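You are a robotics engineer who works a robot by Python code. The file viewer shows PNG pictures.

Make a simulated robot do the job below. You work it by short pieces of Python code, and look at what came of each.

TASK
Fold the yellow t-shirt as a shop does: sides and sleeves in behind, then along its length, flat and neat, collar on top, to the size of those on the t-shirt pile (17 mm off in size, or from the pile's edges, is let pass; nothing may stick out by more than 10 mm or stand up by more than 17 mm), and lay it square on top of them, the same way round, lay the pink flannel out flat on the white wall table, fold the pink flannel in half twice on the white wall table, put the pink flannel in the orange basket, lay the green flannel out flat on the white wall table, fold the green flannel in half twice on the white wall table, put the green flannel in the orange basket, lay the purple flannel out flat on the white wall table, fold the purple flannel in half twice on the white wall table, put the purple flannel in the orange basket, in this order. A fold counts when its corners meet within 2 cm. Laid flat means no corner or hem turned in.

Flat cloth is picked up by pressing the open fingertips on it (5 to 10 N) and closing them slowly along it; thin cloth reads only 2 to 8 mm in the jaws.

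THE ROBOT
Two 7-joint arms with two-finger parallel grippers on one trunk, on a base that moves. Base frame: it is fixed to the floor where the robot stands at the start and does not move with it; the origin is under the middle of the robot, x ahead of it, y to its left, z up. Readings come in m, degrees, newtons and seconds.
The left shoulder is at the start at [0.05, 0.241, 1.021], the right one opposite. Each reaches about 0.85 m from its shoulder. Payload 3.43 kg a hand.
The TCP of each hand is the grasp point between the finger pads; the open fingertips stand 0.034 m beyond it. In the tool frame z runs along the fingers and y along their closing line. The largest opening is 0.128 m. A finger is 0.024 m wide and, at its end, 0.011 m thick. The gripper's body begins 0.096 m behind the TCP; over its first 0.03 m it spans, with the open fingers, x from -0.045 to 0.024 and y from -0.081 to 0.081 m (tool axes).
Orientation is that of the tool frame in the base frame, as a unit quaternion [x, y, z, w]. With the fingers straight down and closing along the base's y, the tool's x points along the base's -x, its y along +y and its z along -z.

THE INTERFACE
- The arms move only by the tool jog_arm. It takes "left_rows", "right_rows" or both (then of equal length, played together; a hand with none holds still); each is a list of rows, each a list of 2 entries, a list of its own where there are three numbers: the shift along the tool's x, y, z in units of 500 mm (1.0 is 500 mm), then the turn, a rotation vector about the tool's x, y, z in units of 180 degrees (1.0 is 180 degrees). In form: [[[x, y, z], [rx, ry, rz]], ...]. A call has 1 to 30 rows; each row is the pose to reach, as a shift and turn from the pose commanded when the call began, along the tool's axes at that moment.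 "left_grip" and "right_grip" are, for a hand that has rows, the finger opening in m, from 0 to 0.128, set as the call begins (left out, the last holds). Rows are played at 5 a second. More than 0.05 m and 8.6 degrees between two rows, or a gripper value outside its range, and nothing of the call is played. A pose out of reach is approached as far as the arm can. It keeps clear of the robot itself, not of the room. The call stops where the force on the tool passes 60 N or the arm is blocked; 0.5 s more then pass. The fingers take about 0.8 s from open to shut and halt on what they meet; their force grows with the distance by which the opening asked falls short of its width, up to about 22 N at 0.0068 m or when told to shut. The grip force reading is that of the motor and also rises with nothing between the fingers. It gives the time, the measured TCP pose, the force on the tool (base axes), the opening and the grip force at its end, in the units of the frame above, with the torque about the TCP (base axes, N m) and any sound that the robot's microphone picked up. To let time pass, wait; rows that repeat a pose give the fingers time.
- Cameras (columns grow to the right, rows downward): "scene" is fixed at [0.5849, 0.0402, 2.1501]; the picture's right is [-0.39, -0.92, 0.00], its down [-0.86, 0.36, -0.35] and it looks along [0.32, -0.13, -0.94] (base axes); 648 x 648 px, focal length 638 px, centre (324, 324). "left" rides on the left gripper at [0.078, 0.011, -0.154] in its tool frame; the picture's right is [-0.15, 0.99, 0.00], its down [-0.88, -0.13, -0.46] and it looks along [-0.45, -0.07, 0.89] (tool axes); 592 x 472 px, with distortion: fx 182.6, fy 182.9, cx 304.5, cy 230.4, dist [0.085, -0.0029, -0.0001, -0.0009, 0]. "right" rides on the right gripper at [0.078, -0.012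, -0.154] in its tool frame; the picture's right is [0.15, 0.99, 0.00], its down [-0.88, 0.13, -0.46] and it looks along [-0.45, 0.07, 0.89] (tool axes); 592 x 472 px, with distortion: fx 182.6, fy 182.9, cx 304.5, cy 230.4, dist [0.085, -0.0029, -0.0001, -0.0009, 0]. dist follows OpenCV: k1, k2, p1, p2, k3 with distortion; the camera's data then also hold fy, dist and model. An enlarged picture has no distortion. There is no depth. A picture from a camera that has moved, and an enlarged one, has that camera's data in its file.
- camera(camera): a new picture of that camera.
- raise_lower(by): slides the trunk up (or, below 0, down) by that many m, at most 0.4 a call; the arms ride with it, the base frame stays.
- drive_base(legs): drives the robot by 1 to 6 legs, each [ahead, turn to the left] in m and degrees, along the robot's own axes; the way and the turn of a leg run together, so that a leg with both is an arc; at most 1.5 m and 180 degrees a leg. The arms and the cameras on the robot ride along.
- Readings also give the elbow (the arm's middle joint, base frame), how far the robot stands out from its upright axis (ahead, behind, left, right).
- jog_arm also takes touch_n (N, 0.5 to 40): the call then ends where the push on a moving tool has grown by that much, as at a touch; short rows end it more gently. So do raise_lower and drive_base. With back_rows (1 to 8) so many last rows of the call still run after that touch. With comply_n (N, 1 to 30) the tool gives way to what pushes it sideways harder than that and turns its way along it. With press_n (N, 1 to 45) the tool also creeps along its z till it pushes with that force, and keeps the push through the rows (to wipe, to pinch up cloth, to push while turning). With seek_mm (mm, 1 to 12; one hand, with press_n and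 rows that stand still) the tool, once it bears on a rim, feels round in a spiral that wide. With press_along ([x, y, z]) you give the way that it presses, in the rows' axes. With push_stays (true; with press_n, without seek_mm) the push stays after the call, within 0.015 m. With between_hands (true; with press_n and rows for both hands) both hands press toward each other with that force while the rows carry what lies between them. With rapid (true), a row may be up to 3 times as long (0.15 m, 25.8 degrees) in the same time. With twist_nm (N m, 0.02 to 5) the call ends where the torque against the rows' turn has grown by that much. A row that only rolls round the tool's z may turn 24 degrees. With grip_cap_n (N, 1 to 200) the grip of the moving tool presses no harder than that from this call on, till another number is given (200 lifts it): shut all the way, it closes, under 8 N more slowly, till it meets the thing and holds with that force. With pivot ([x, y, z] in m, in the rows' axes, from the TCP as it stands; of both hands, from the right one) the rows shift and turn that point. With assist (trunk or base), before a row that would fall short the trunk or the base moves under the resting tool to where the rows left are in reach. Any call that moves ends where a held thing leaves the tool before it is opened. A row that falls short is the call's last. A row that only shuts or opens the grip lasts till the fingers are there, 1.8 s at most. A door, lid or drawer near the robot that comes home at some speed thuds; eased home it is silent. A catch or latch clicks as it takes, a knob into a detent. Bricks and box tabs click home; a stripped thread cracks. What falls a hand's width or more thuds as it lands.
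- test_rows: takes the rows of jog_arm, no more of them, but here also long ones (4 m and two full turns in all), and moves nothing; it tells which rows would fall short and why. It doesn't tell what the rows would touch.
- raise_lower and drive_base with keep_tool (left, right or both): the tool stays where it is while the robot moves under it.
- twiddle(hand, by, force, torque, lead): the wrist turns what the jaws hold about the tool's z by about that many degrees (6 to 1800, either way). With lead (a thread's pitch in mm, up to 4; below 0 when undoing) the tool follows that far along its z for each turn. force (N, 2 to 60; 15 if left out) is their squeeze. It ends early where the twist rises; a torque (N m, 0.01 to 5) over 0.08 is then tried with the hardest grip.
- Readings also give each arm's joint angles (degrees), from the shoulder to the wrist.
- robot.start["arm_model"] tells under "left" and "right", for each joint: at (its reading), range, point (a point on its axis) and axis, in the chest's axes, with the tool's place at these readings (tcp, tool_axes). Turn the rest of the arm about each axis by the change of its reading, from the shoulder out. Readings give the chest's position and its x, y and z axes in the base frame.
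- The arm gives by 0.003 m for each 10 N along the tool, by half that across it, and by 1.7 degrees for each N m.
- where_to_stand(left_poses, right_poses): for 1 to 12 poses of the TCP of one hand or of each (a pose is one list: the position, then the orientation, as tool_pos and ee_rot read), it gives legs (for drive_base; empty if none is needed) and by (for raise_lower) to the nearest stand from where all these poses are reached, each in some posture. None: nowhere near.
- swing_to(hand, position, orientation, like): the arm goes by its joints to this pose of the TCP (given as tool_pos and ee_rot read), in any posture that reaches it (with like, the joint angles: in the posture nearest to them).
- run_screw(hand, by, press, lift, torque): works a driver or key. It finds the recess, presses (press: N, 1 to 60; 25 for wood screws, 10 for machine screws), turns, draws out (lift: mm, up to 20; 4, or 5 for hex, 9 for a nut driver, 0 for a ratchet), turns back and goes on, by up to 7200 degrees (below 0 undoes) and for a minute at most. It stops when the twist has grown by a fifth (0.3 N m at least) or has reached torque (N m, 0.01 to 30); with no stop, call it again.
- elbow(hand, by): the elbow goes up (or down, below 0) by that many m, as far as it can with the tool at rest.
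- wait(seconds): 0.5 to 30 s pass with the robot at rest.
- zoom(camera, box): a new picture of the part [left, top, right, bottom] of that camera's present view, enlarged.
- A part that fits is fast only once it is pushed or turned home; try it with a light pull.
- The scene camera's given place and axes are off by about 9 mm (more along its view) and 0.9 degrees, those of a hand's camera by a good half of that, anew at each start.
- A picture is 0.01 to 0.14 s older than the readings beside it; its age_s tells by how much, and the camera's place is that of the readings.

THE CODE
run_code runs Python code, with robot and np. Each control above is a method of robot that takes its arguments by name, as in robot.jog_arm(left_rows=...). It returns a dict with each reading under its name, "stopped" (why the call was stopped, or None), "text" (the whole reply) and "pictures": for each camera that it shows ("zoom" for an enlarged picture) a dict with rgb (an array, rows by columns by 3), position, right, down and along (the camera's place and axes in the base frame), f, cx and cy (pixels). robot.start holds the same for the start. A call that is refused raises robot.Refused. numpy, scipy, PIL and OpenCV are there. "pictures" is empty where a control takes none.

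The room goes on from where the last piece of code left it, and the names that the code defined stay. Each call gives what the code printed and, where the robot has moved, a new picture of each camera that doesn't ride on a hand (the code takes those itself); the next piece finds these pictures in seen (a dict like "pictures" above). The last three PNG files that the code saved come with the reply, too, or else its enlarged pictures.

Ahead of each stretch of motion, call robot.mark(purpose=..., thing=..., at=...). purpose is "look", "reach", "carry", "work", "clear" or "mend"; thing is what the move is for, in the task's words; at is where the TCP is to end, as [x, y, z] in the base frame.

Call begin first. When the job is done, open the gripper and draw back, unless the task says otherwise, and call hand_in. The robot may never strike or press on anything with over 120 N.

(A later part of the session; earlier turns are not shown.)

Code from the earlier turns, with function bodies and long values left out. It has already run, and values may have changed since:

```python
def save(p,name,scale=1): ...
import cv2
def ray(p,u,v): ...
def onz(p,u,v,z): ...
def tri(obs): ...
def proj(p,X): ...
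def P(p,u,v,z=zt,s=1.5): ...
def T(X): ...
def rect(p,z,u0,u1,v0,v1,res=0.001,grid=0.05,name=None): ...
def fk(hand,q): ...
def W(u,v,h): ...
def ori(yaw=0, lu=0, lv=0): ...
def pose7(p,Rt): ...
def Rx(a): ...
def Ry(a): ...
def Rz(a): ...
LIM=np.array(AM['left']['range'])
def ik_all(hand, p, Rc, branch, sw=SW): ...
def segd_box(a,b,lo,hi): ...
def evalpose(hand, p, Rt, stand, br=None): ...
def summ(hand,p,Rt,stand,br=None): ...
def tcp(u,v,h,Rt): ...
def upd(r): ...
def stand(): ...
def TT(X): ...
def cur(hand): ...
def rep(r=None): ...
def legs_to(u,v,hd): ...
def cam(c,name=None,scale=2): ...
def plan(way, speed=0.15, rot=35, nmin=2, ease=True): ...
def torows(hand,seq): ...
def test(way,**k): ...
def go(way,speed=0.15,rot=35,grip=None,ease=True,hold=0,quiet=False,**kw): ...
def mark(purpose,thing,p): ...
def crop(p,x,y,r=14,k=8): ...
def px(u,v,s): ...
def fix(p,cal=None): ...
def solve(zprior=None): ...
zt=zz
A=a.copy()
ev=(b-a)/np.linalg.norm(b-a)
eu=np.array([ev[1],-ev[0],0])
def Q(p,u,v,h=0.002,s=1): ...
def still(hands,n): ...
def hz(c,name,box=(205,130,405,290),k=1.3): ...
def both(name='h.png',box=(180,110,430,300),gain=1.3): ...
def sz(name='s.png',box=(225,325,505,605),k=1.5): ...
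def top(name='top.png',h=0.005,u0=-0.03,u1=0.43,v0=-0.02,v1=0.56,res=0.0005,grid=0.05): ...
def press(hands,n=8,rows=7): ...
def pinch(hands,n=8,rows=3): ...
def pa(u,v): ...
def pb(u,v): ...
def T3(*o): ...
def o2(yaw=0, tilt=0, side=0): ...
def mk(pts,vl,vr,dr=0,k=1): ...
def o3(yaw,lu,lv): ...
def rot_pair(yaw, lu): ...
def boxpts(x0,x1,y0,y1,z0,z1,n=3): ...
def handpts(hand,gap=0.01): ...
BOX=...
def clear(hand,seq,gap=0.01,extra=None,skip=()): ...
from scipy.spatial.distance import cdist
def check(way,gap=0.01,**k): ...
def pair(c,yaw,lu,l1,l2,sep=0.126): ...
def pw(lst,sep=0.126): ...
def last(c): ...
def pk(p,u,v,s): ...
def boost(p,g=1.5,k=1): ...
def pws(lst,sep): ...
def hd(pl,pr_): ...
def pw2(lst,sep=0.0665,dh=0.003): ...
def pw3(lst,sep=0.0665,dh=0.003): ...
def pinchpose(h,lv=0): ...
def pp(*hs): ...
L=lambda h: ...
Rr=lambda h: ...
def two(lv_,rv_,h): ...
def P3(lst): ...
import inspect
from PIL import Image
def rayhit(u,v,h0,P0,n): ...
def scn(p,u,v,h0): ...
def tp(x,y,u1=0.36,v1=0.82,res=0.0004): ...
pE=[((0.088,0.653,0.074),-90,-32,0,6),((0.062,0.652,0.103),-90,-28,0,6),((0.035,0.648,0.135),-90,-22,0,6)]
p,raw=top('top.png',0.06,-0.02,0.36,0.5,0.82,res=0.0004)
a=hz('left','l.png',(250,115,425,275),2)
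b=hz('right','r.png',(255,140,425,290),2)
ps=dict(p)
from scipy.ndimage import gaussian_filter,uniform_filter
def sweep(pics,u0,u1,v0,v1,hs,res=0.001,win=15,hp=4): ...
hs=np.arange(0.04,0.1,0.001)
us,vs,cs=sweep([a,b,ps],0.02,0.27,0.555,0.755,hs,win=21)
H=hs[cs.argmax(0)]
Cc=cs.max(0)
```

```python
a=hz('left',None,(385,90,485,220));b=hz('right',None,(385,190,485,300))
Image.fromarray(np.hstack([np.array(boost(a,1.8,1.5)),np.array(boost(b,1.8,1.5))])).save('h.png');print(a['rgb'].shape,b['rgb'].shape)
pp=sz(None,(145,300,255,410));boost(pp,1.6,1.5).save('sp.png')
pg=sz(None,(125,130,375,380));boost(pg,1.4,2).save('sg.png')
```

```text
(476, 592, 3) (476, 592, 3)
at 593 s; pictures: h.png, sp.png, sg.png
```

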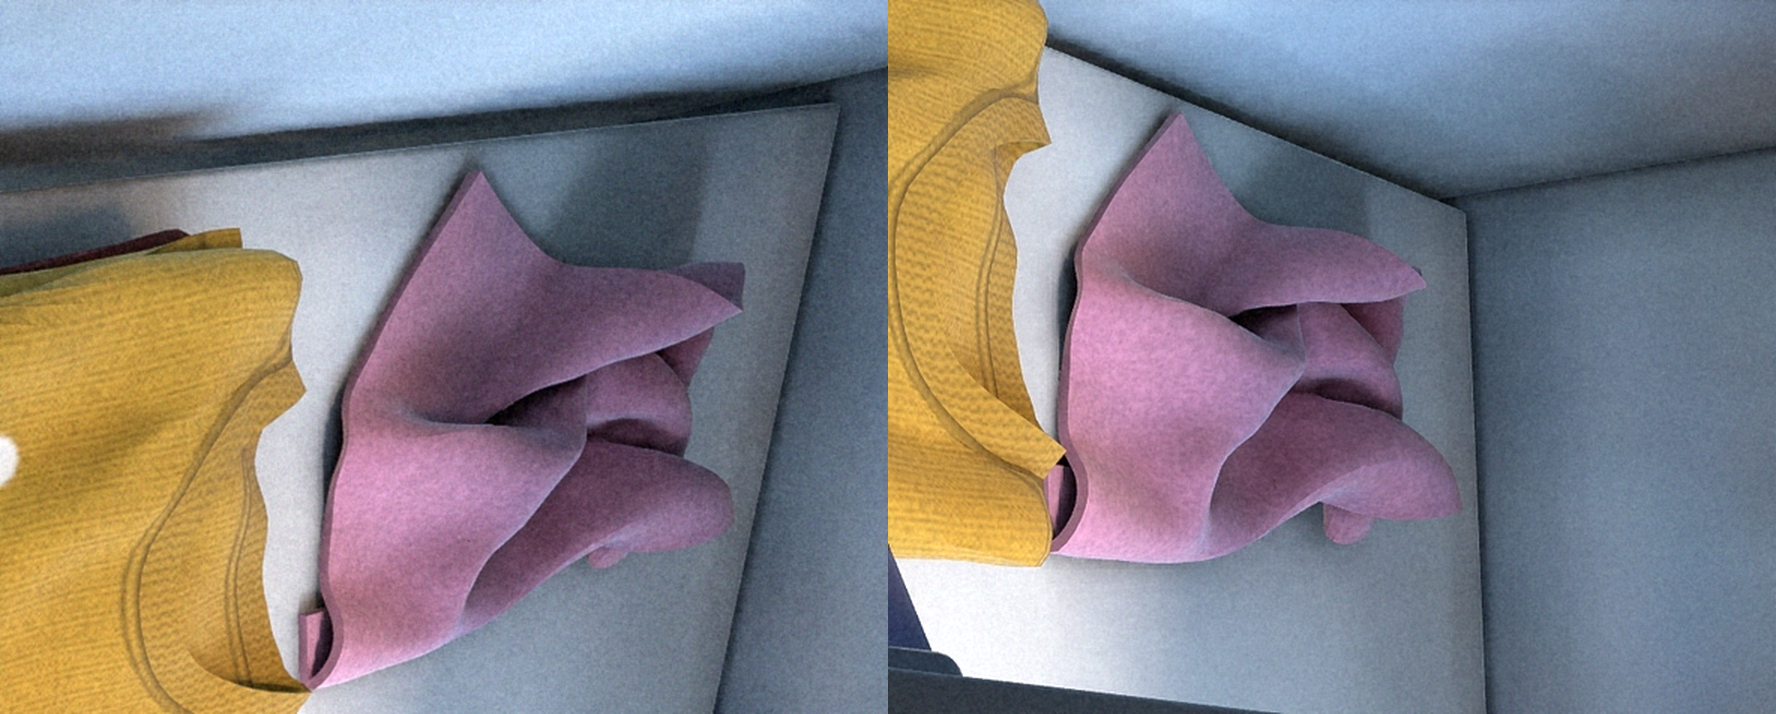

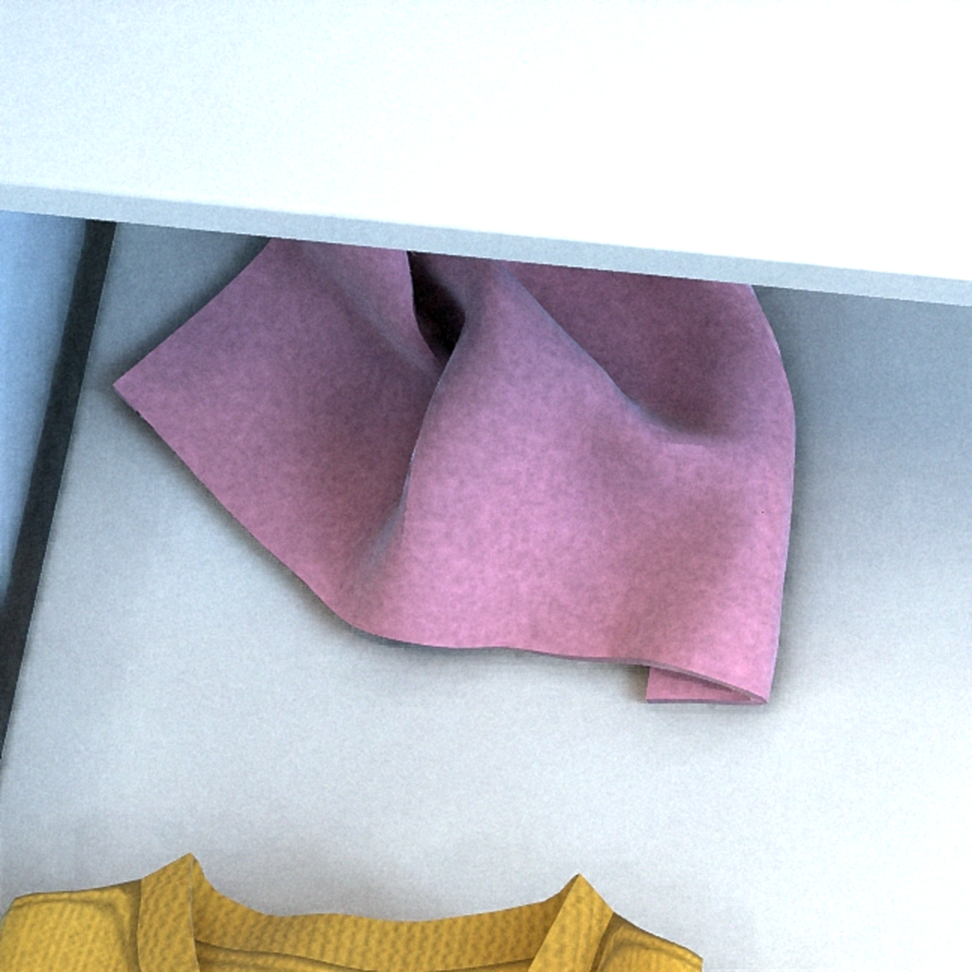

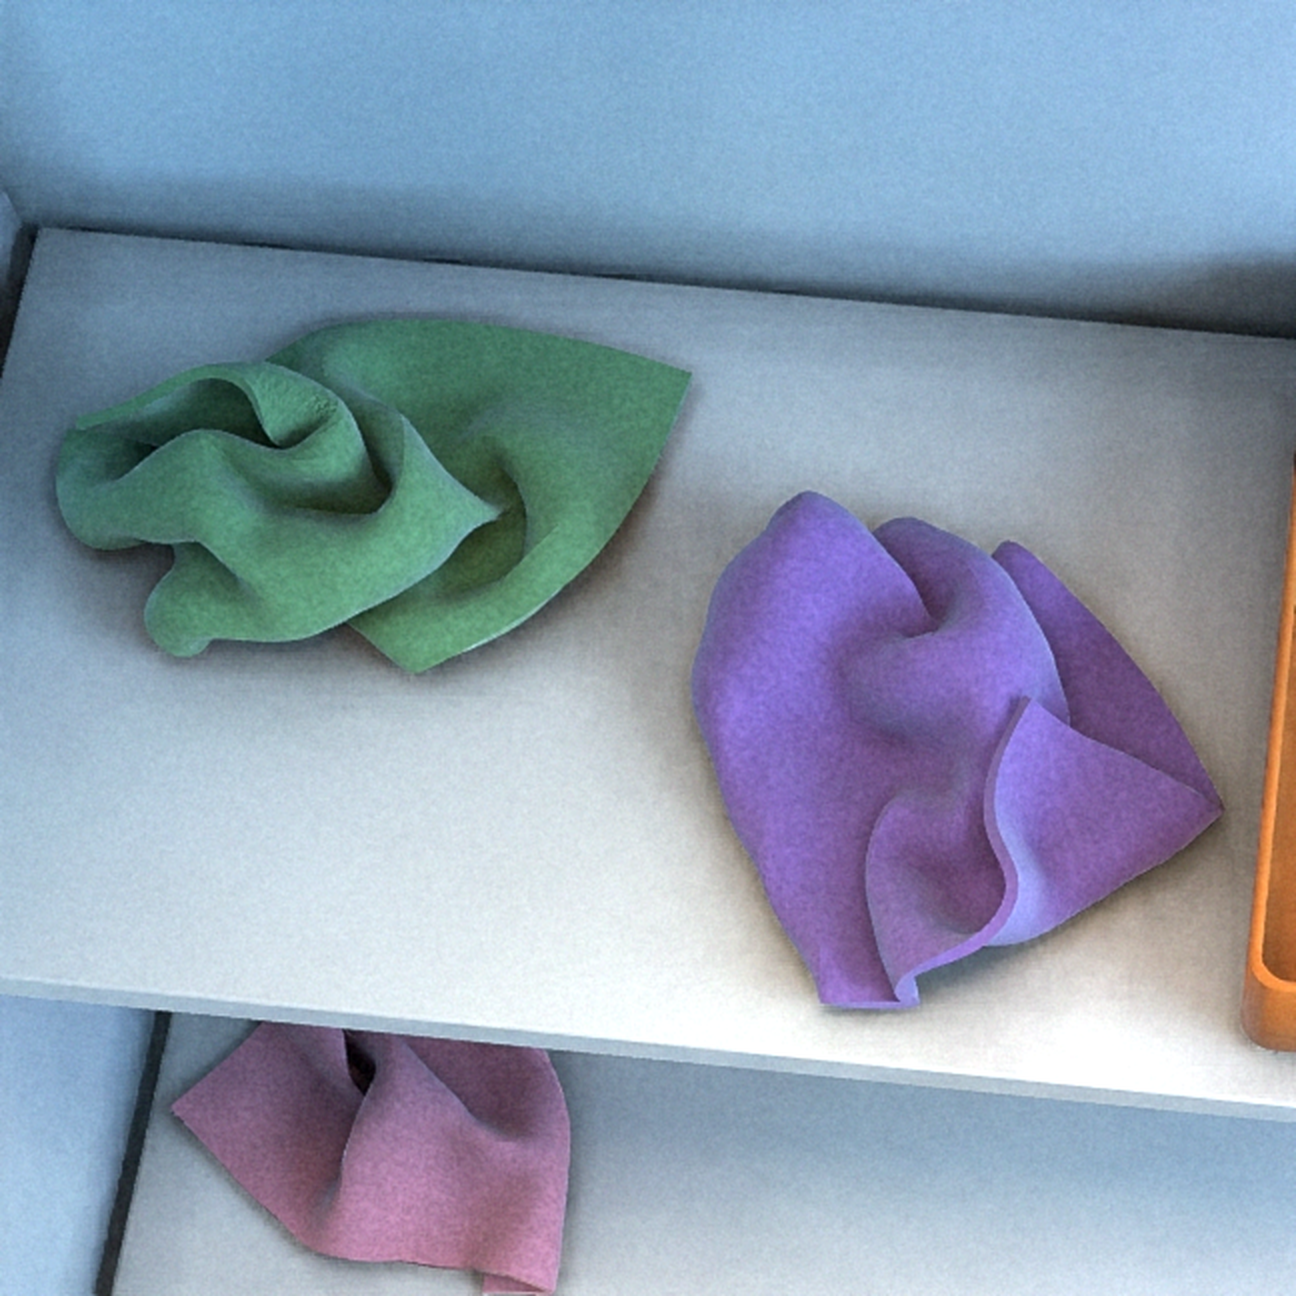

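```python
pp['who']='scene';pg['who']='scene'
A_=T3(pk(a,480,171,1.5),pk(b,1180-888,113,1.5),pk(pp,114,384,1.5));print('A',A_)
print('bend',T3(pk(a,349,405,1.5),pk(b,1081-888,255,1.5),pk(pp,352,626,1.5)))
print('fold',T3(pk(a,313,690,1.5),pk(b,1055-888,553,1.5),pk(pp,767,700,1.5)))
print('B',T3(pk(a,303,614,1.5),pk(pp,647,700,1.5)))
print('peak',T3(pk(a,587,425,1.5),pk(b,1303-888,345,1.5)))
print('far L tip',T3(pk(a,742,311,1.5),pk(b,1425-888,287,1.5)))
print('far L low',Q(a,745,264,0.006,1.5))
print('far R tip',T3(pk(a,733,515,1.5),pk(b,1461-888,513,1.5)))
```

```text
A (array([0.3919, 0.7587, 0.0059]), [0.0006, 0.0008, 0.0008])
bend (array([0.333 , 0.6853, 0.008 ]), [0.0008, 0.0015, 0.0019])
fold (array([0.3255, 0.5756, 0.0066]), [0.0007, 0.001, 0.0012])
B (array([0.3237, 0.6068, 0.0003]), [0.0006, 0.0006])
peak (array([0.4211, 0.6658, 0.0366]), [0.0006, 0.0006])
far L tip (array([0.4776, 0.6981, 0.0499]), [0.0009, 0.0009])
far L low [0.5548 0.7115 0.006 ]
far R tip (array([0.5218, 0.6142, 0.0375]), [0.0013, 0.0013])
at 593 s; pictures: none, as the robot has not moved
```

```python
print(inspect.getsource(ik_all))
BOX['pile']=([0.025,0.56,0],[0.262,0.752,0.076])
tipA=np.array([0.389,0.722,0.006])
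for st in [(-0.352,0.13,0,1.142),(-0.30,0.13,0,1.142),(-0.30,0.13,0,1.05),(-0.30,0.13,-15,1.10),(-0.30,0.14,10,1.05)]:
    print(st)
    for yawd in (25,35,45):
        for lean in (40,50,60):
            for cam_ in (0,180):
                Rm=o2(yawd+cam_,-lean if cam_==0 else lean)
                s=summ('left',tcp(*tipA,Rm),Rm,st)
                if not s.startswith(('far','limit')): print(' ',yawd,lean,cam_,s,clear('left',[(tipA,Rm)],0.045))
```

```text
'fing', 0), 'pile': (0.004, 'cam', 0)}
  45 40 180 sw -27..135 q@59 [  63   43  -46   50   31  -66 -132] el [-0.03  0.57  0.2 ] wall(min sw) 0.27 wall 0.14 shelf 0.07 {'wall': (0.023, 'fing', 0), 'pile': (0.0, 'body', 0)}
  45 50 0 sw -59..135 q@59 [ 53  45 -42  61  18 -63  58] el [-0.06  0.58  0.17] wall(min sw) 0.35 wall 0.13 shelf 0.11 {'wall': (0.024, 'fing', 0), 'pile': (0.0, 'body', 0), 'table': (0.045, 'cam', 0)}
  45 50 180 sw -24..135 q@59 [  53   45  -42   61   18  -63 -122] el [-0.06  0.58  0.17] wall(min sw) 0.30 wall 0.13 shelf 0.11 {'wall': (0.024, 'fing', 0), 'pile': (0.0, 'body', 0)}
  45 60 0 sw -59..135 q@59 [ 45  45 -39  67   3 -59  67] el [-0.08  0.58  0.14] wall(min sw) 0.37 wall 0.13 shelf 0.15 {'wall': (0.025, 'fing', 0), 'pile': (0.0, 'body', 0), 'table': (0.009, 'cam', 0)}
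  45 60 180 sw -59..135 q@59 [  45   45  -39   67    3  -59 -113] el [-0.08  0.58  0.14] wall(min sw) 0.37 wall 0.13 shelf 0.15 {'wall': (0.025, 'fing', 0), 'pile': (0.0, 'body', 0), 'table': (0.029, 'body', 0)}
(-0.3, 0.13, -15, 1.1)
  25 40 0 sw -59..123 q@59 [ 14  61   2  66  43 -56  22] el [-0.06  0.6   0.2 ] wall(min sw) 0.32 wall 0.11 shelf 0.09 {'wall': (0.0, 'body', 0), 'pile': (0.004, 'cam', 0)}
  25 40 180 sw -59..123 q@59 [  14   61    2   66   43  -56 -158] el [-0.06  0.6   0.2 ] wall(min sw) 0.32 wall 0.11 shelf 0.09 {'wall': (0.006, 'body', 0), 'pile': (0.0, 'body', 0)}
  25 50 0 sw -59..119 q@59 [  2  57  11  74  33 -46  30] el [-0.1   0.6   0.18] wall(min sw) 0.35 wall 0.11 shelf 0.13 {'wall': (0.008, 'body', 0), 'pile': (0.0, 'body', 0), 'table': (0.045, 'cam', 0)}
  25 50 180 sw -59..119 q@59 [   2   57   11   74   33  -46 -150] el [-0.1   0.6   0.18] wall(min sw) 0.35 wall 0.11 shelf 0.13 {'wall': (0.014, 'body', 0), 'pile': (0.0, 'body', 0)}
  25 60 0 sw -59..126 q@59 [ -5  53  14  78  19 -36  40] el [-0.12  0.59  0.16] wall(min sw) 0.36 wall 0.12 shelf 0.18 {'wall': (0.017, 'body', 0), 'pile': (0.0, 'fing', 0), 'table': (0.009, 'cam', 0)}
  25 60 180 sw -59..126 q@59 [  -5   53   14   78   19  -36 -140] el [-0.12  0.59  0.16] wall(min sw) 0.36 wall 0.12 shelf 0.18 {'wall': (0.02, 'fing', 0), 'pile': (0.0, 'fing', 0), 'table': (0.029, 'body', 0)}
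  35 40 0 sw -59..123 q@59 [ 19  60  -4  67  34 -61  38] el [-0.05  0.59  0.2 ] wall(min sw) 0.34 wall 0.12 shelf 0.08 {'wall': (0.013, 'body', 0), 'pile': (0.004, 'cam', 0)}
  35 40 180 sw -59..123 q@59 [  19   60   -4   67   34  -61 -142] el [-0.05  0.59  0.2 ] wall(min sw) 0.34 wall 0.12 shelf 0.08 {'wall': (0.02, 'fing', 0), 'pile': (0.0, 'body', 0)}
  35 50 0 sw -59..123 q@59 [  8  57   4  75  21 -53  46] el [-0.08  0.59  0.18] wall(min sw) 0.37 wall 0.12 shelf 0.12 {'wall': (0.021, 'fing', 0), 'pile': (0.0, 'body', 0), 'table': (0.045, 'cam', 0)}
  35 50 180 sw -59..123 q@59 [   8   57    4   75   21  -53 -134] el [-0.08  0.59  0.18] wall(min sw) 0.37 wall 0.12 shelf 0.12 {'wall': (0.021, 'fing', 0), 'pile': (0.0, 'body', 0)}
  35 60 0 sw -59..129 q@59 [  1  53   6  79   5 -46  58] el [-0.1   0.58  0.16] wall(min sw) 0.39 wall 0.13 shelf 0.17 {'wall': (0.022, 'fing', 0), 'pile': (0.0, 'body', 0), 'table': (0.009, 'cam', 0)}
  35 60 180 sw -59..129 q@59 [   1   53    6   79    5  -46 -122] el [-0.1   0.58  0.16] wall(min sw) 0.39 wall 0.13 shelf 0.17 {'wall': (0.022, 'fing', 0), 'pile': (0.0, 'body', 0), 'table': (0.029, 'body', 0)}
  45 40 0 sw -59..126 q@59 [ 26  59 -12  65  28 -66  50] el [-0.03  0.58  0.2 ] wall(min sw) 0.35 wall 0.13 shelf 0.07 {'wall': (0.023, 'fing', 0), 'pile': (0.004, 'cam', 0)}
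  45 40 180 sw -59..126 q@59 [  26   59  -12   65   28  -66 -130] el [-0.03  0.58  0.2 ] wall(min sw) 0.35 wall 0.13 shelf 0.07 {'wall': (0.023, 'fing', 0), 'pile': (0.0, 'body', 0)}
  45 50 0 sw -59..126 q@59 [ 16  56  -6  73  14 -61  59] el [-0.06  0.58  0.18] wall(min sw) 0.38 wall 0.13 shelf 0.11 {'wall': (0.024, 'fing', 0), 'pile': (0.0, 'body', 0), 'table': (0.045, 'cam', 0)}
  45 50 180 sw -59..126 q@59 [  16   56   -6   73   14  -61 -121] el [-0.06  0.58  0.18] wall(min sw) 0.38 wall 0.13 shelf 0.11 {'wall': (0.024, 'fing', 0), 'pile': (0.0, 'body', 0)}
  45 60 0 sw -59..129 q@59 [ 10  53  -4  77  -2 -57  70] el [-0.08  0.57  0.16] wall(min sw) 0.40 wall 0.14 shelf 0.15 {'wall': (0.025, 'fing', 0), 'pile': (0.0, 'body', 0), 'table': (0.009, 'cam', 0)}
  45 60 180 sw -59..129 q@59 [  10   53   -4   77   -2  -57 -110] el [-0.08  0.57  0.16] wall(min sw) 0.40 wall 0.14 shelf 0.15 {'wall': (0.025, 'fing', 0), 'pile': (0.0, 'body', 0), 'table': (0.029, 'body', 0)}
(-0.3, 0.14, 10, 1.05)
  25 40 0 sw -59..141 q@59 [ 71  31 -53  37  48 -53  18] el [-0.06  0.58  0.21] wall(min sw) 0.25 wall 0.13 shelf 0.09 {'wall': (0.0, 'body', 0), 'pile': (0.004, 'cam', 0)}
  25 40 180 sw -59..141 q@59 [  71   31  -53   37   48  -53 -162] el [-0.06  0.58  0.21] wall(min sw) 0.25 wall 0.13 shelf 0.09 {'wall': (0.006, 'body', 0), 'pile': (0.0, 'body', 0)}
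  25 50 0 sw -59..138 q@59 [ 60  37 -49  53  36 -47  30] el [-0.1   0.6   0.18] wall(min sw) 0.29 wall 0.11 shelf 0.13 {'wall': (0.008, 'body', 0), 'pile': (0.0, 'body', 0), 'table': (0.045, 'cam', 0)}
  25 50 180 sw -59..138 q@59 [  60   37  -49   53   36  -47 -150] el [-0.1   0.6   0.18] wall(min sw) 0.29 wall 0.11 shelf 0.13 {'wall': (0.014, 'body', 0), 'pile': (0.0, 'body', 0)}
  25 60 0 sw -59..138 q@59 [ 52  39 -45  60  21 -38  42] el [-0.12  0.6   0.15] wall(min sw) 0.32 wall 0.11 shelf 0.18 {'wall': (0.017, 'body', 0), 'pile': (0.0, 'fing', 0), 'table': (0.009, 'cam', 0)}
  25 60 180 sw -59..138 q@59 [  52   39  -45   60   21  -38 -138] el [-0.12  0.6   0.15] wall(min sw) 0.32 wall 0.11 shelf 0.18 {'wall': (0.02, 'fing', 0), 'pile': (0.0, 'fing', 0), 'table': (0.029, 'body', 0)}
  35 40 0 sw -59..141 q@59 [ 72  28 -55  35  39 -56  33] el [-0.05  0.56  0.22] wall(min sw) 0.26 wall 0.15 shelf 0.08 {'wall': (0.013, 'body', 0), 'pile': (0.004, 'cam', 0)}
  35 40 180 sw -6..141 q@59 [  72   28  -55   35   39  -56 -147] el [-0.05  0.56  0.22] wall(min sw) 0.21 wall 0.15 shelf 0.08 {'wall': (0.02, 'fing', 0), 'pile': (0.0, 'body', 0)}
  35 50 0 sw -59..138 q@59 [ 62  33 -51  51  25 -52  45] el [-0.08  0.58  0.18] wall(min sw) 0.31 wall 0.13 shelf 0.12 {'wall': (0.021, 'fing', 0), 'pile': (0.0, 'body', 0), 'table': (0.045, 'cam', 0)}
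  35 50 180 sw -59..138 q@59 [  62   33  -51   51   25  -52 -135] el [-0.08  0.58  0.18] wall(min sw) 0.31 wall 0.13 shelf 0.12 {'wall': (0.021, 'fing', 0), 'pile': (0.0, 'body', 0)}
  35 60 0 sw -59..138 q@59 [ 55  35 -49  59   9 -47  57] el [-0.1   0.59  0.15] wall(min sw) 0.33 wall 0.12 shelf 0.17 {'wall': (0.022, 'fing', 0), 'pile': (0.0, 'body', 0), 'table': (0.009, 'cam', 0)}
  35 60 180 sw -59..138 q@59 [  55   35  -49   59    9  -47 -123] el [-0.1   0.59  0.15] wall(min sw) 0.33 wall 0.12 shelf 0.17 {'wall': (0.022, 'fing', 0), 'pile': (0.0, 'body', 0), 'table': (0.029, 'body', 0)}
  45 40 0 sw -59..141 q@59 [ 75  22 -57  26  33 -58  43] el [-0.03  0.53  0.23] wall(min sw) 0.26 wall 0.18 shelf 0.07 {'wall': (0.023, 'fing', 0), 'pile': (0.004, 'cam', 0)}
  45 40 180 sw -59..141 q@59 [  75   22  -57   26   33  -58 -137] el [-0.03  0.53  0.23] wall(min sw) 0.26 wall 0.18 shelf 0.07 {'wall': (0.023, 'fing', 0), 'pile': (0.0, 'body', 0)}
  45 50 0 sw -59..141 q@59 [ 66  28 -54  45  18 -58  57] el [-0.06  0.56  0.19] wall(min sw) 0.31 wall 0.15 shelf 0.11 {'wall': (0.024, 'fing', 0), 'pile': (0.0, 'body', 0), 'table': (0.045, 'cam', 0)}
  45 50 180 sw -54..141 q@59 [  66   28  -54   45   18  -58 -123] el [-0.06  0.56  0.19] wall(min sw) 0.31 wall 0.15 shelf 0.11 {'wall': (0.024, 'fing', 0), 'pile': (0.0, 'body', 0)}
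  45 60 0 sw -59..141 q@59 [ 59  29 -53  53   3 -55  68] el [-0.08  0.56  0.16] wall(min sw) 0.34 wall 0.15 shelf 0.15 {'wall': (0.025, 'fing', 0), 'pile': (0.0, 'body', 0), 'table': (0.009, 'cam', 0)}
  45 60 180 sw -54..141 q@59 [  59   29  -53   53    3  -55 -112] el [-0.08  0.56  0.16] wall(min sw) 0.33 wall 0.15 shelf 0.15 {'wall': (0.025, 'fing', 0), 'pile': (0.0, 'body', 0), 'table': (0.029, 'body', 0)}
at 593 s; pictures: none, as the robot has not moved
```

```python
print(LIM, robot.start.get('text','')[:1500])
for st in [(-0.352,0.13,0,1.142),(-0.31,0.13,0,1.142)]:
    print(st)
    tip=np.array([0.352,0.605,0.006])
    for yawd in (45,60,75):
        for lean in (25,35,45):
            Rm=o2(yawd,-lean)
            s=summ('left',tcp(*tip,Rm),Rm,st)
            if not s.startswith(('far','limit')): print(' ',yawd,lean,s,clear('left',[(tip,Rm)],0.045))
    for hand,v in(('left',0.33),('right',0.12)):
        for u,h,lu in((-0.05,0.08,0),(-0.05,0.2,0),(0.27,0.02,-10)):
            for yw in((-90,) if hand=='left' else(-90,90)):
                Rm=ori(yw,lu,0);print('  ',hand,u,h,yw,summ(hand,tcp(u,v,h,Rm),Rm,st))
```

```text
[[ -66.  170.]
 [ -23.  147.]
 [-147.  147.]
 [   2.  144.]
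 [-164.  164.]
 [-115.  115.]
 [-172.  172.]] t: 0.0
left_tool_pos: [0.3698, 0.0478, 1.0001]
left_ee_rot: [0.0, 1.0, -0.001, 0.0]
left_contact_force: [0.0, 0.0, 0.0]
left_moment: [0.0, 0.0, 0.0]
left_finger_gap: 0.128
left_grasp_force: 0.1
left_joint angles: [104.3, 17.3, -66.0, 97.8, 109.0, -115.1, 87.7]
left_elbow: [0.34, 0.316, 1.103]
right_tool_pos: [0.3556, -0.2595, 1.0]
right_ee_rot: [0.0, 1.0, 0.0, 0.0]
right_contact_force: [0.0, 0.0, 0.0]
right_moment: [0.0, 0.0, 0.0]
right_finger_gap: 0.128
right_grasp_force: 0.0
right_joint angles: [113.8, 56.8, -76.1, 112.0, -63.0, 115.2, -117.0]
right_elbow: [0.218, -0.49, 1.1]
trunk travel left (down, up): [-0.192, 0.209]
robot x, y, heading: [0.0034, -0.0011, -0.3]
stands out: [0.42, 0.28, 0.38, 0.56]
chest position: [-0.0, 0.0, 1.0208]
chest axes: [[1.0, 0.0, 0.0], [0.0, 1.0, 0.0], [0.0, 0.0, 1.0]]
(-0.352, 0.13, 0, 1.142)
  45 25 sw -59..144 q@59 [ 71  22 -55  19  41 -63  44] el [-0.02  0.47  0.3 ] wall(min sw) 0.29 wall 0.24 shelf 0.03 {'shelf': (0.043, 'wrist', 0), 'pile': (0.022, 'fing', 0)}
  45 35 sw -59..141 q@59 [ 60  30 -51  44  27 -66  59] el [-0.06  0.51  0.26] wall(min sw) 0.36 wall 0.20 shelf 0.07 {'pile': (0.008, 'fing', 0)}
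  45 45 sw -59..141 q@59 [ 53  32 -50  55  13 -65  69] el [-0.08  0.52  0.23] wall(min sw) 0.40 wall 0.19 shelf 0.11 {'pile': (0.0, 'fing', 0)}
  60 35 sw -59..144 q@59 [ 68  19 -56  23  25 -66  70] el [-0.02  0.46  0.28] wall(min sw) 0.32 wall 0.25 shelf 0.05 {'pile': (0.014, 'fing', 0)}
  60 45 sw -59..144 q@59 [ 62  21 -55  36  11 -69  81] el [-0.04  0.47  0.25] wall(min sw) 0.37 wall 0.24 shelf 0.09 {'pile': (0.008, 'fing', 0)}
   left -0.05 0.08 -90 sw 63..126 q@63 [  45   49  -49  138   73 -112  -15] el [-0.14  0.59  0.24] wall(min sw) 0.12 wall 0.12 shelf 0.32
   left -0.05 0.2 -90 sw 72..132 q@72 [  77   51  -56  135  102 -113   -6] el [-0.1   0.6   0.35] wall(min sw) 0.11 wall 0.11 shelf 0.34
   left 0.27 0.02 -90 sw -33..141 q@59 [ 63  23 -58  65  54 -88 -57] el [-0.04  0.48  0.26] wall(min sw) 0.44 wall 0.23 shelf 0.05
   right -0.05 0.08 -90 sw 59..150 q@59 [  61   12  -72  119 -111  113    8] el [-0.03 -0.16  0.24] wall(min sw) 0.87 wall 0.87 shelf 0.30
   right -0.05 0.08 90 sw 69..129 q@69 [  68   14  -78  119 -106  105 -170] el [-0.02 -0.17  0.28] wall(min sw) 0.88 wall 0.88 shelf 0.28
   right -0.05 0.2 -90 sw 72..150 q@72 [ 83  11 -67 117 -86 112  15] el [ 0.   -0.15  0.35] wall(min sw) 0.86 wall 0.86 shelf 0.26
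   right -0.05 0.2 90 sw 72..150 q@72 [  83   11  -67  117  -86  112 -165] el [ 0.   -0.15  0.35] wall(min sw) 0.86 wall 0.86 shelf 0.26
   right 0.27 0.02 -90 sw 24..144 q@59 [  70   -4  -66   43 -128   84  -47] el [-0.01 -0.07  0.29] wall(min sw) 0.74 wall 0.78 shelf 0.05
   right 0.27 0.02 90 sw 24..144 q@59 [  70   -4  -66   43 -128   84  133] el [-0.01 -0.07  0.29] wall(min sw) 0.74 wall 0.78 shelf 0.05
(-0.31, 0.13, 0, 1.142)
  45 25 sw -59..138 q@59 [ 59  35 -49  50  37 -74  54] el [-0.03  0.54  0.26] wall(min sw) 0.36 wall 0.17 shelf 0.03 {'shelf': (0.043, 'wrist', 0), 'pile': (0.022, 'fing', 0)}
  45 35 sw -59..138 q@59 [ 51  38 -46  63  25 -73  63] el [-0.05  0.55  0.24] wall(min sw) 0.40 wall 0.16 shelf 0.07 {'pile': (0.008, 'fing', 0)}
  45 45 sw -59..138 q@59 [ 45  38 -45  70  12 -71  72] el [-0.07  0.55  0.21] wall(min sw) 0.43 wall 0.16 shelf 0.11 {'pile': (0.0, 'fing', 0)}
  60 25 sw -59..141 q@59 [ 64  29 -52  40  35 -77  67] el [-0.    0.51  0.27] wall(min sw) 0.34 wall 0.20 shelf 0.02 {'shelf': (0.036, 'wrist', 0), 'pile': (0.025, 'fing', 0)}
  60 35 sw -59..141 q@59 [ 58  31 -51  52  22 -78  76] el [-0.02  0.52  0.25] wall(min sw) 0.39 wall 0.19 shelf 0.05 {'pile': (0.014, 'fing', 0)}
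  60 45 sw -59..141 q@59 [ 53  30 -52  58  10 -79  84] el [-0.03  0.51  0.23] wall(min sw) 0.42 wall 0.20 shelf 0.09 {'pile': (0.008, 'fing', 0)}
  75 25 sw -59..144 q@59 [ 73  18 -56  14  34 -73  75] el [0.03 0.45 0.31] wall(min sw) 0.29 wall 0.26 shelf 0.02 {'shelf': (0.031, 'wrist', 0), 'pile': (0.033, 'fing', 0)}
  75 35 sw -59..144 q@59 [ 66  21 -56  30  22 -78  86] el [0.02 0.46 0.28] wall(min sw) 0.35 wall 0.25 shelf 0.04 {'pile': (0.028, 'fing', 0)}
  75 45 sw -59..144 q@59 [ 62  19 -57  34  11 -80  93] el [0.01 0.46 0.26] wall(min sw) 0.38 wall 0.25 shelf 0.08 {'pile': (0.028, 'fing', 0)}
   left -0.05 0.08 -90 limit [  38.   49.  -45.  146.   72. -116.  -10.]
   left -0.05 0.2 -90 limit [  77.   52.  -53.  143.  107. -112.    2.]
   left 0.27 0.02 -90 sw -27..138 q@59 [ 58  29 -56  79  53 -92 -51] el [-0.02  0.51  0.25] wall(min sw) 0.44 wall 0.20 shelf 0.05
   right -0.05 0.08 -90 sw 63..150 q@63 [  63   12  -76  126 -108  111   17] el [ 0.02 -0.16  0.25] wall(min sw) 0.87 wall 0.87 shelf 0.26
   right -0.05 0.08 90 sw 63..150 q@63 [  63   12  -76  126 -108  111 -163] el [ 0.02 -0.16  0.25] wall(min sw) 0.87 wall 0.87 shelf 0.26
   right -0.05 0.2 -90 sw 72..150 q@72 [ 83   9 -67 124 -84 113  25] el [ 0.05 -0.14  0.35] wall(min sw) 0.85 wall 0.85 shelf 0.22
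   right -0.05 0.2 90 sw 72..123 q@72 [  83    9  -67  124  -84  113 -155] el [ 0.05 -0.14  0.35] wall(min sw) 0.85 wall 0.85 shelf 0.22
   right 0.27 0.02 -90 sw 24..147 q@59 [  66    3  -67   62 -129   90  -38] el [ 0.03 -0.11  0.27] wall(min sw) 0.76 wall 0.82 shelf 0.05
   right 0.27 0.02 90 sw 24..147 q@59 [  66    3  -67   62 -129   90  142] el [ 0.03 -0.11  0.27] wall(min sw) 0.76 wall 0.82 shelf 0.05
at 593 s; pictures: none, as the robot has not moved
```

```python
mark('reach','pink flannel',(0.21,0.43,0.135))
r=upd(robot.drive_base(legs=[[-0.044,-29.5]]));rep(r)
a,b=both('h.png',(120,20,480,310),1.6)
p,raw=top('top.png',0.06,-0.02,0.36,0.5,0.82,res=0.0004)
```

```text
stopped: None t 595.5 {'stops so far': 1}
stand [-0.341  0.129  0.4    1.144] out [0.58, 0.28, 0.57, 0.3]
left tip [0.2111 0.4365 0.1327] z [ 0.38 -0.09 -0.92] x [0.44 0.89 0.1 ] gap 0.0362 gf 0.1 F [1.7 1.7 0.9] el [-0.14  0.64  0.39] q [ 93  62 -95 102  80 -67 -76]
right tip [0.1814 0.3875 0.1374] z [ 0.56  0.41 -0.72] x [0.17 0.8  0.58] gap 0.0358 gf 0.1 F [0.2 1.3 1.1] el [ 0.   -0.01  0.41] q [  95  -14 -106   75 -124   53   39]
at 595 s; pictures: scene, h.png, top.png
```

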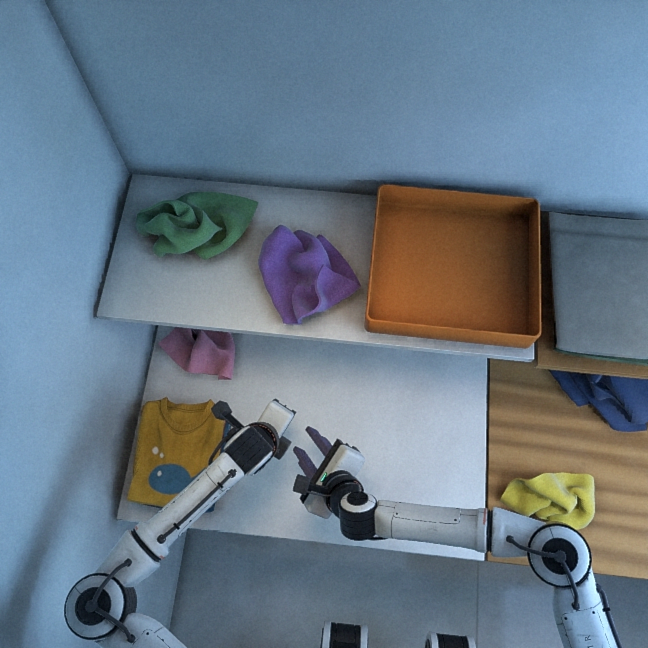

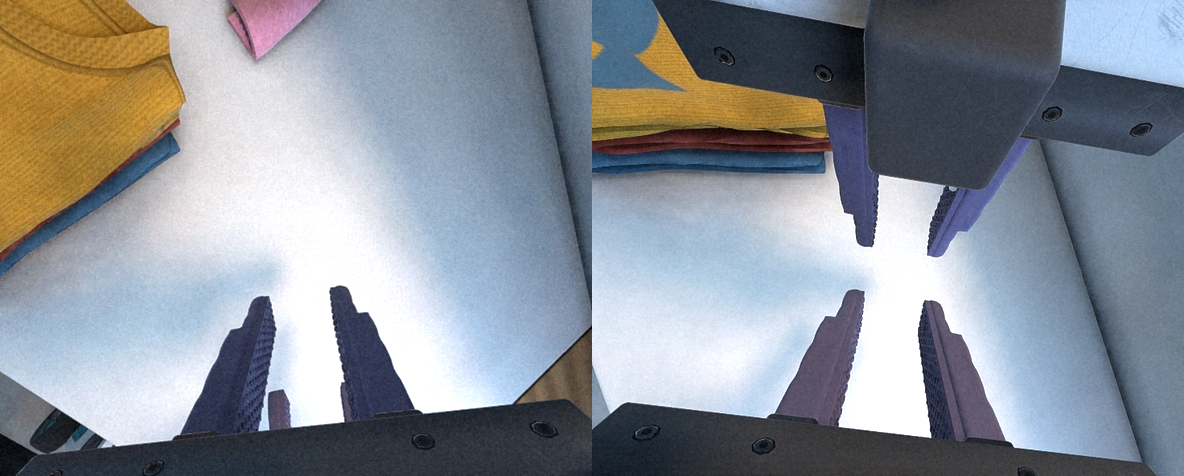

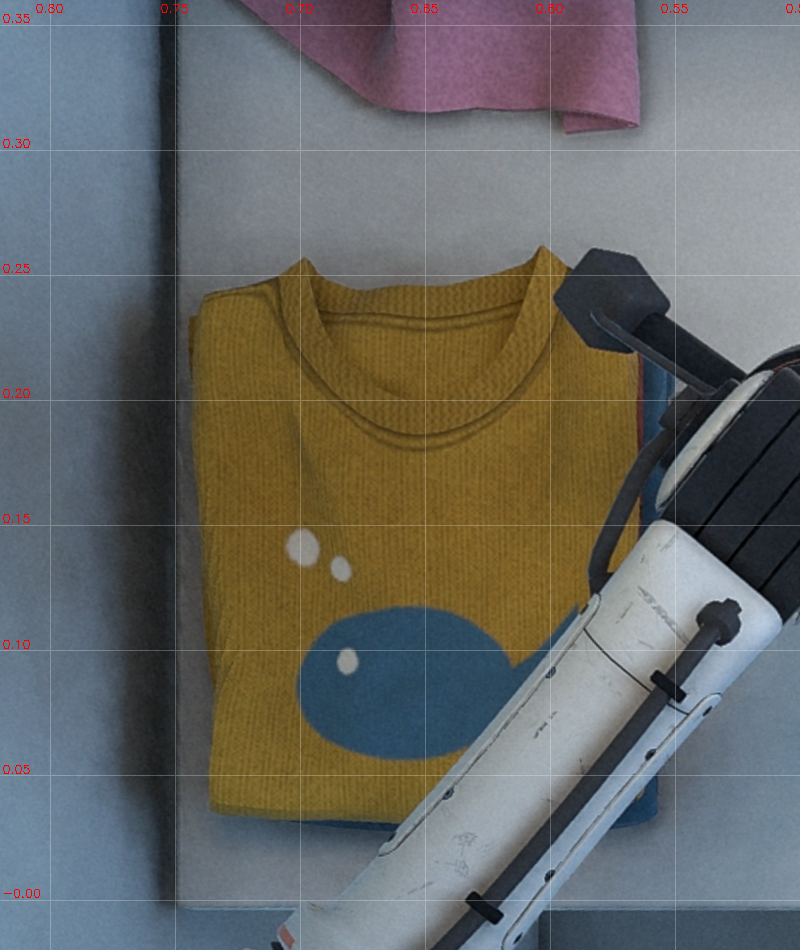

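```python
a=hz('left','l.png',(215,0,335,100),1.5)
res=[]
for u in (0.345,0.355,0.365,0.375):
  for yawd in (35,45,55,65):
    for lean in (24,28,32,36):
      for cam_ in (0,180):
        tip=np.array([u,0.59,0.006]);Rm=o2(yawd+cam_,-lean if cam_==0 else lean)
        r_=evalpose('left',tcp(*tip,Rm),Rm,stand())
        if r_ is None or r_[3].max()<5 or r_[0][0,3]<25: continue
        c=clear('left',[(tip,Rm)],0.05);res.append((min([v[0] for v in c.values()]+[0.05]),u,yawd,lean,cam_,round(r_[0][0,3]),c))
res.sort(key=lambda x:-x[0])
for x in res[:14]: print(x)
```

```text
(0.033, 0.365, 35, 24, 0, 26, {'shelf': (0.041, 'wrist', 0), 'pile': (0.033, 'fing', 0)})
(0.031, 0.375, 35, 28, 0, 30, {'shelf': (0.049, 'wrist', 0), 'pile': (0.031, 'body', 0)})
(0.028, 0.365, 35, 24, 180, 26, {'shelf': (0.041, 'wrist', 0), 'pile': (0.028, 'body', 0)})
(0.027, 0.365, 35, 28, 0, 38, {'pile': (0.027, 'fing', 0)})
(0.027, 0.365, 45, 28, 0, 30, {'shelf': (0.047, 'wrist', 0), 'pile': (0.027, 'fing', 0)})
(0.025, 0.355, 35, 24, 0, 35, {'shelf': (0.044, 'wrist', 0), 'pile': (0.025, 'fing', 0)})
(0.025, 0.355, 35, 24, 180, 35, {'shelf': (0.044, 'wrist', 0), 'pile': (0.025, 'fing', 0)})
(0.025, 0.355, 45, 24, 0, 27, {'shelf': (0.04, 'wrist', 0), 'pile': (0.025, 'fing', 0)})
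(0.025, 0.355, 45, 24, 180, 27, {'shelf': (0.04, 'wrist', 0), 'pile': (0.025, 'fing', 0)})
(0.025, 0.365, 55, 32, 0, 26, {'pile': (0.025, 'body', 0)})
(0.025, 0.375, 35, 32, 0, 40, {'pile': (0.025, 'body', 0)})
(0.025, 0.375, 45, 32, 0, 31, {'pile': (0.025, 'body', 0)})
(0.022, 0.365, 35, 32, 0, 46, {'pile': (0.022, 'fing', 0)})
(0.022, 0.365, 45, 32, 0, 39, {'pile': (0.022, 'fing', 0)})
at 595 s; pictures: l.png
```

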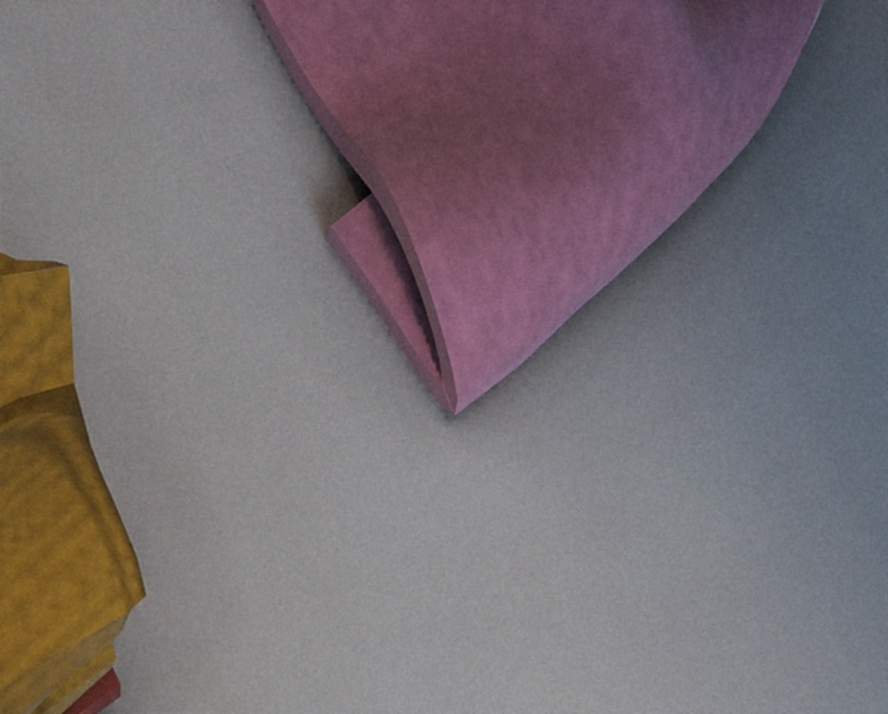

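```python
def pressv(hands,n=8,rows=7,grip=None,**kw):
    Rm=cur(hands[0])[1];al=Rm.T@np.array([0,0,-1.0])
    if grip is not None: kw.update({h+'_grip':grip for h in hands})
    r=upd(robot.jog_arm(**still(hands,rows),press_n=n,press_along=[float(x) for x in al],**kw));rep(r);return r
Rp=o2(215,25)
way={'left':[((0.30,0.53,0.10),o2(228,25)),((0.35,0.578,0.055),Rp),((0.36,0.585,0.022),Rp)],
     'right':[((0.13,0.22,0.14),ori(-103,-15,-37)),((0.09,0.09,0.14),ori(-94,-4,-35)),((0.08,0.05,0.14),ori(-90,0,-35))]}
ok=check(way,0.055)
if ok:
    mark('reach','pink flannel',(0.36,0.585,0.022))
    r=go(way,speed=[0.2,0.15,0.06],rot=40,grip={'left':0.055})
    a=hz('left','l.png',(205,130,405,290),1.5)
```

```text
left {'shelf': (0.0, 'cam', 6), 'pile': (0.019, 'fing', 7)}
right {}
hands 0.038 0 of 14
14 rows; every row is in reach
stopped: None t 598.7 {"left joints allow a turn about the tool's z of": [30.0, -310.0], "right joints allow a turn about the tool's z of": [240.0, -130.0], 'stops so far': 1}
stand [-0.341  0.129  0.4    1.143] out [0.74, 0.28, 0.49, 0.54]
left tip [0.36   0.5844 0.0217] z [ 0.35  0.24 -0.91] x [0.74 0.52 0.42] gap 0.0551 gf 0.1 F [1.  2.5 3.9] el [-0.03  0.52  0.34] q [  80   31  -97   36   77  -58 -134]
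right tip [0.08   0.0506 0.1403] z [-0.    0.58 -0.82] x [0.   0.82 0.58] gap 0.0358 gf 0.0 F [-0.5  2.2 -0.8] el [-0.09 -0.35  0.4 ] q [  95   54 -101  113  -68   53  -40]
at 599 s; pictures: scene, l.png
```

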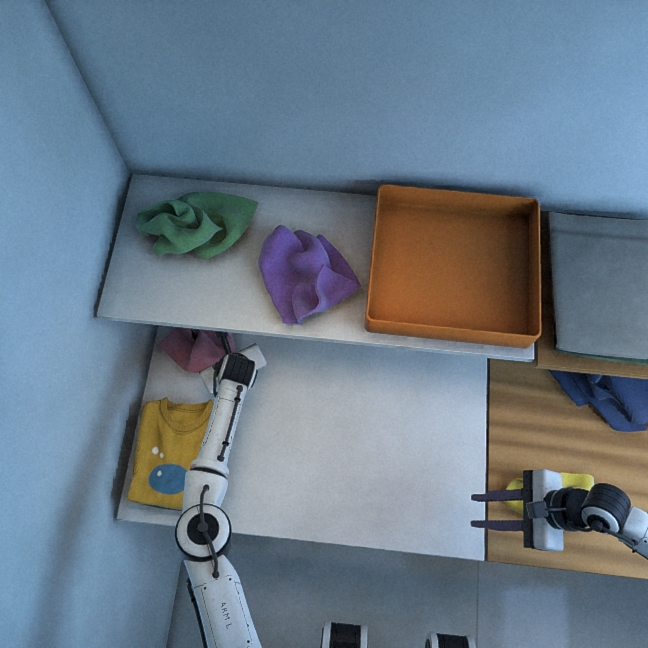

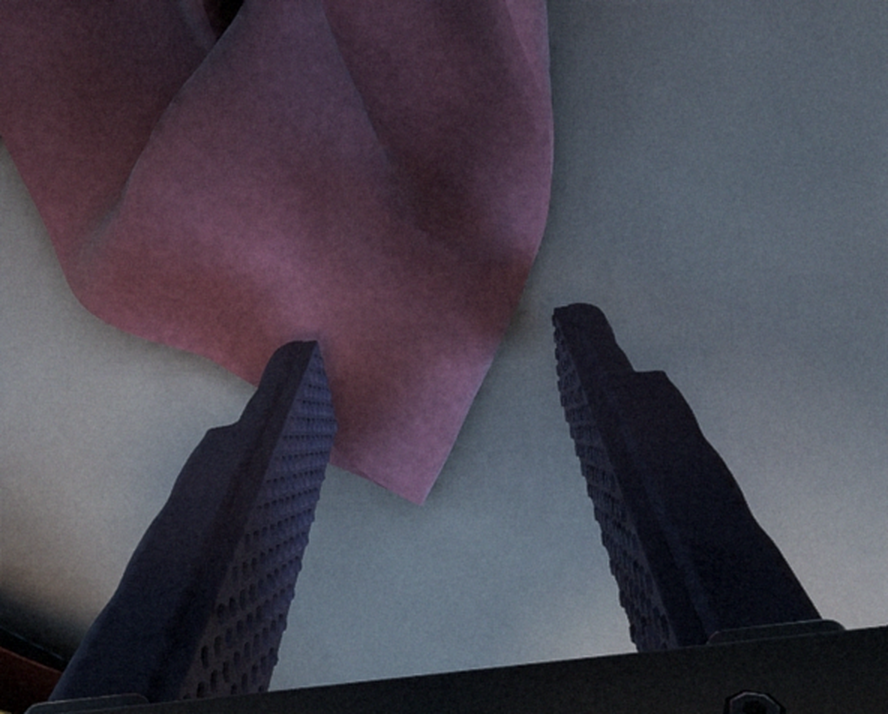

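```python
print(r['text'][-400:])
def check(way,gap=0.01,mn=0.01,**k):
    pl=plan(way);good=True
    for h in pl:
        c=clear(h,pl[h],gap,**k);print(h,c)
        if any(v[0]<mn for v in c.values()): good=False
    n=len(next(iter(pl.values())));sq={h:pl.get(h,[cur(h)]*n) for h in('left','right')}
    X={h:np.vstack(list(handpts(h,gap).values())) for h in sq}
    ds=[cdist(sq['left'][i][0]+X['left']@sq['left'][i][1].T,sq['right'][i][0]+X['right']@sq['right'][i][1].T).min() for i in range(n)]
    print('hands',round(min(ds),3),int(np.argmin(ds)),'of',n)
    if min(ds)<0.018: good=False
    t=test(way)
    if not(good and t): print('*** NOT OK')
    return good and t
r=go({'left':[((0.36,0.585,0.014),Rp)]},speed=0.04,quiet=True)
r=pressv(['left'],6,5)
r=pressv(['left'],6,3,grip=0.0)
a=hz('left','l.png',(205,130,405,290),1.5)
```

```text
left joints allow a turn about the tool's z of: [30.0, -310.0]
right joints allow a turn about the tool's z of: [240.0, -130.0]
trunk travel left (down, up): [-0.315, 0.086]
robot x, y, heading: [0.2449, 0.0112, -28.8]
stands out: [0.74, 0.28, 0.49, 0.54]
chest position: [0.2429, 0.0124, 1.1431]
chest axes: [[0.8771, -0.4803, -0.0001], [0.4803, 0.8771, -0.0001], [0.0001, 0.0, 1.0]]
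stops so far: 1
stopped: None t 600.9 {'left_mean force': [1.71, 2.27, 4.94], 'right_mean force': [-0.49, 2.0, -0.18], "left joints allow a turn about the tool's z of": [30.0, -310.0], 'stops so far': 1}
stand [-0.341  0.129  0.4    1.143] out [0.74, 0.28, 0.49, 0.55]
left tip [0.36   0.5851 0.0135] z [ 0.35  0.24 -0.91] x [0.74 0.52 0.42] gap 0.0551 gf 0.0 F [0.9 3.1 5.5] el [-0.03  0.51  0.33] q [  79   31  -97   34   77  -57 -135]
right tip [0.0798 0.0499 0.1401] z [ 0.    0.57 -0.82] x [0.   0.82 0.57] gap 0.0358 gf 0.0 F [-1.2  1.9 -0.1] el [-0.09 -0.35  0.4 ] q [  95   54 -101  113  -68   53  -40]
stopped: None t 602.7 {'left_mean force': [1.34, 2.13, 5.24], 'right_mean force': [0.46, 1.48, -0.7], "left joints allow a turn about the tool's z of": [30.0, -310.0], 'stops so far': 1}
stand [-0.341  0.129  0.4    1.143] out [0.72, 0.28, 0.48, 0.55]
left tip [0.3603 0.5851 0.013 ] z [ 0.35  0.25 -0.91] x [0.74 0.52 0.42] gap 0.005 gf 21.6 F [0.4 3.2 5.8] el [-0.02  0.51  0.33] q [  79   30  -97   33   77  -57 -135]
right tip [0.0797 0.0499 0.1403] z [-0.    0.58 -0.82] x [0.   0.82 0.58] gap 0.0358 gf 0.1 F [-0.6  1.9 -1. ] el [-0.09 -0.35  0.4 ] q [  95   54 -101  113  -68   53  -40]
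at 603 s; pictures: scene, l.png
```

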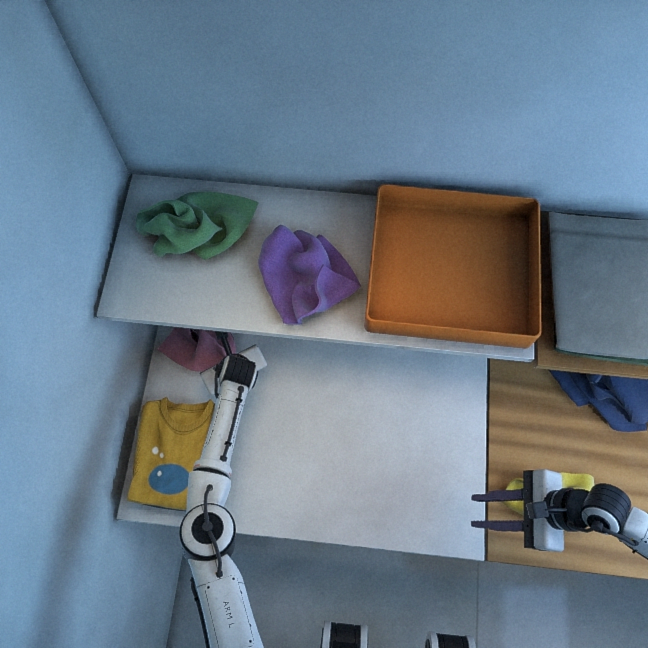

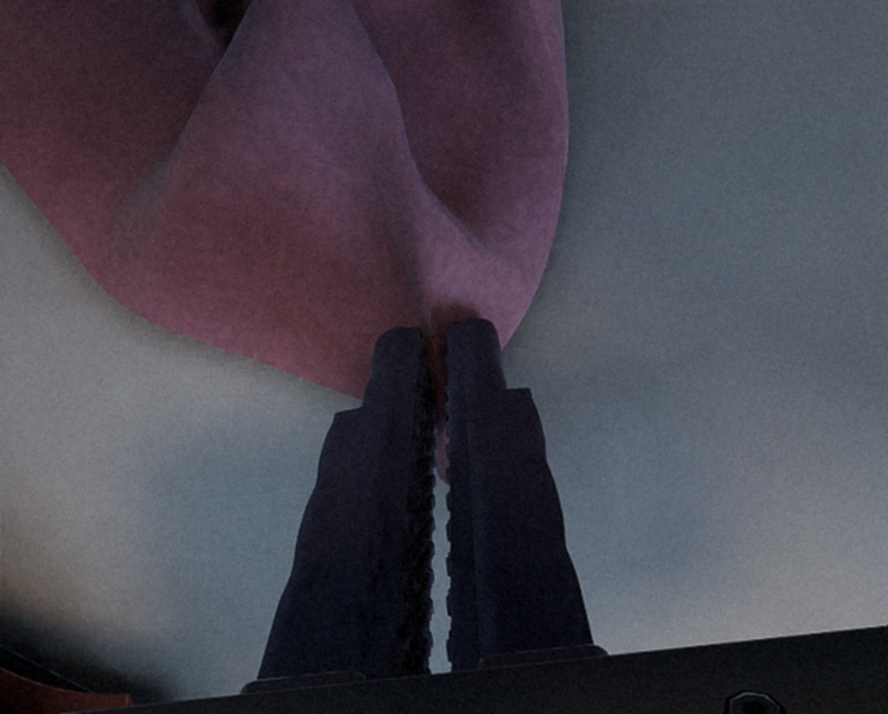

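```python
way={'left':[((0.365,0.55,0.022),o2(215,27)),((0.372,0.46,0.022),o2(212,31)),((0.36,0.37,0.022),o2(210,30)),((0.29,0.30,0.022),o2(210,24)),((0.18,0.26,0.02),o2(210,18))]}
if check(way,0.005):
    mark('carry','pink flannel',(0.18,0.26,0.02))
    r=go(way,speed=0.13,rot=30)
    a=hz('left','l.png',(150,50,450,290),1.5)
    p,raw=top()
```

```text
left {'shelf': (0.036, 'wrist', 1), 'pile': (0.035, 'body', 0)}
hands 0.095 16 of 17
17 rows; every row is in reach
stopped: None t 606.9 {"left joints allow a turn about the tool's z of": [100.0, -310.0], 'stops so far': 1}
stand [-0.341  0.129  0.4    1.144] out [0.56, 0.28, 0.42, 0.54]
left tip [0.179 0.261 0.019] z [ 0.27  0.15 -0.95] x [0.83 0.47 0.31] gap 0.0049 gf 22.5 F [1.7 4.  2.1] el [-0.01  0.49  0.35] q [  84   25 -102   95   65  -80  -76]
right tip [0.08 0.05 0.14] z [ 0.    0.57 -0.82] x [0.   0.82 0.57] gap 0.0358 gf 0.0 F [-0.3  2.1  1. ] el [-0.09 -0.35  0.4 ] q [  95   54 -101  113  -68   53  -40]
at 607 s; pictures: scene, l.png, top.png
```

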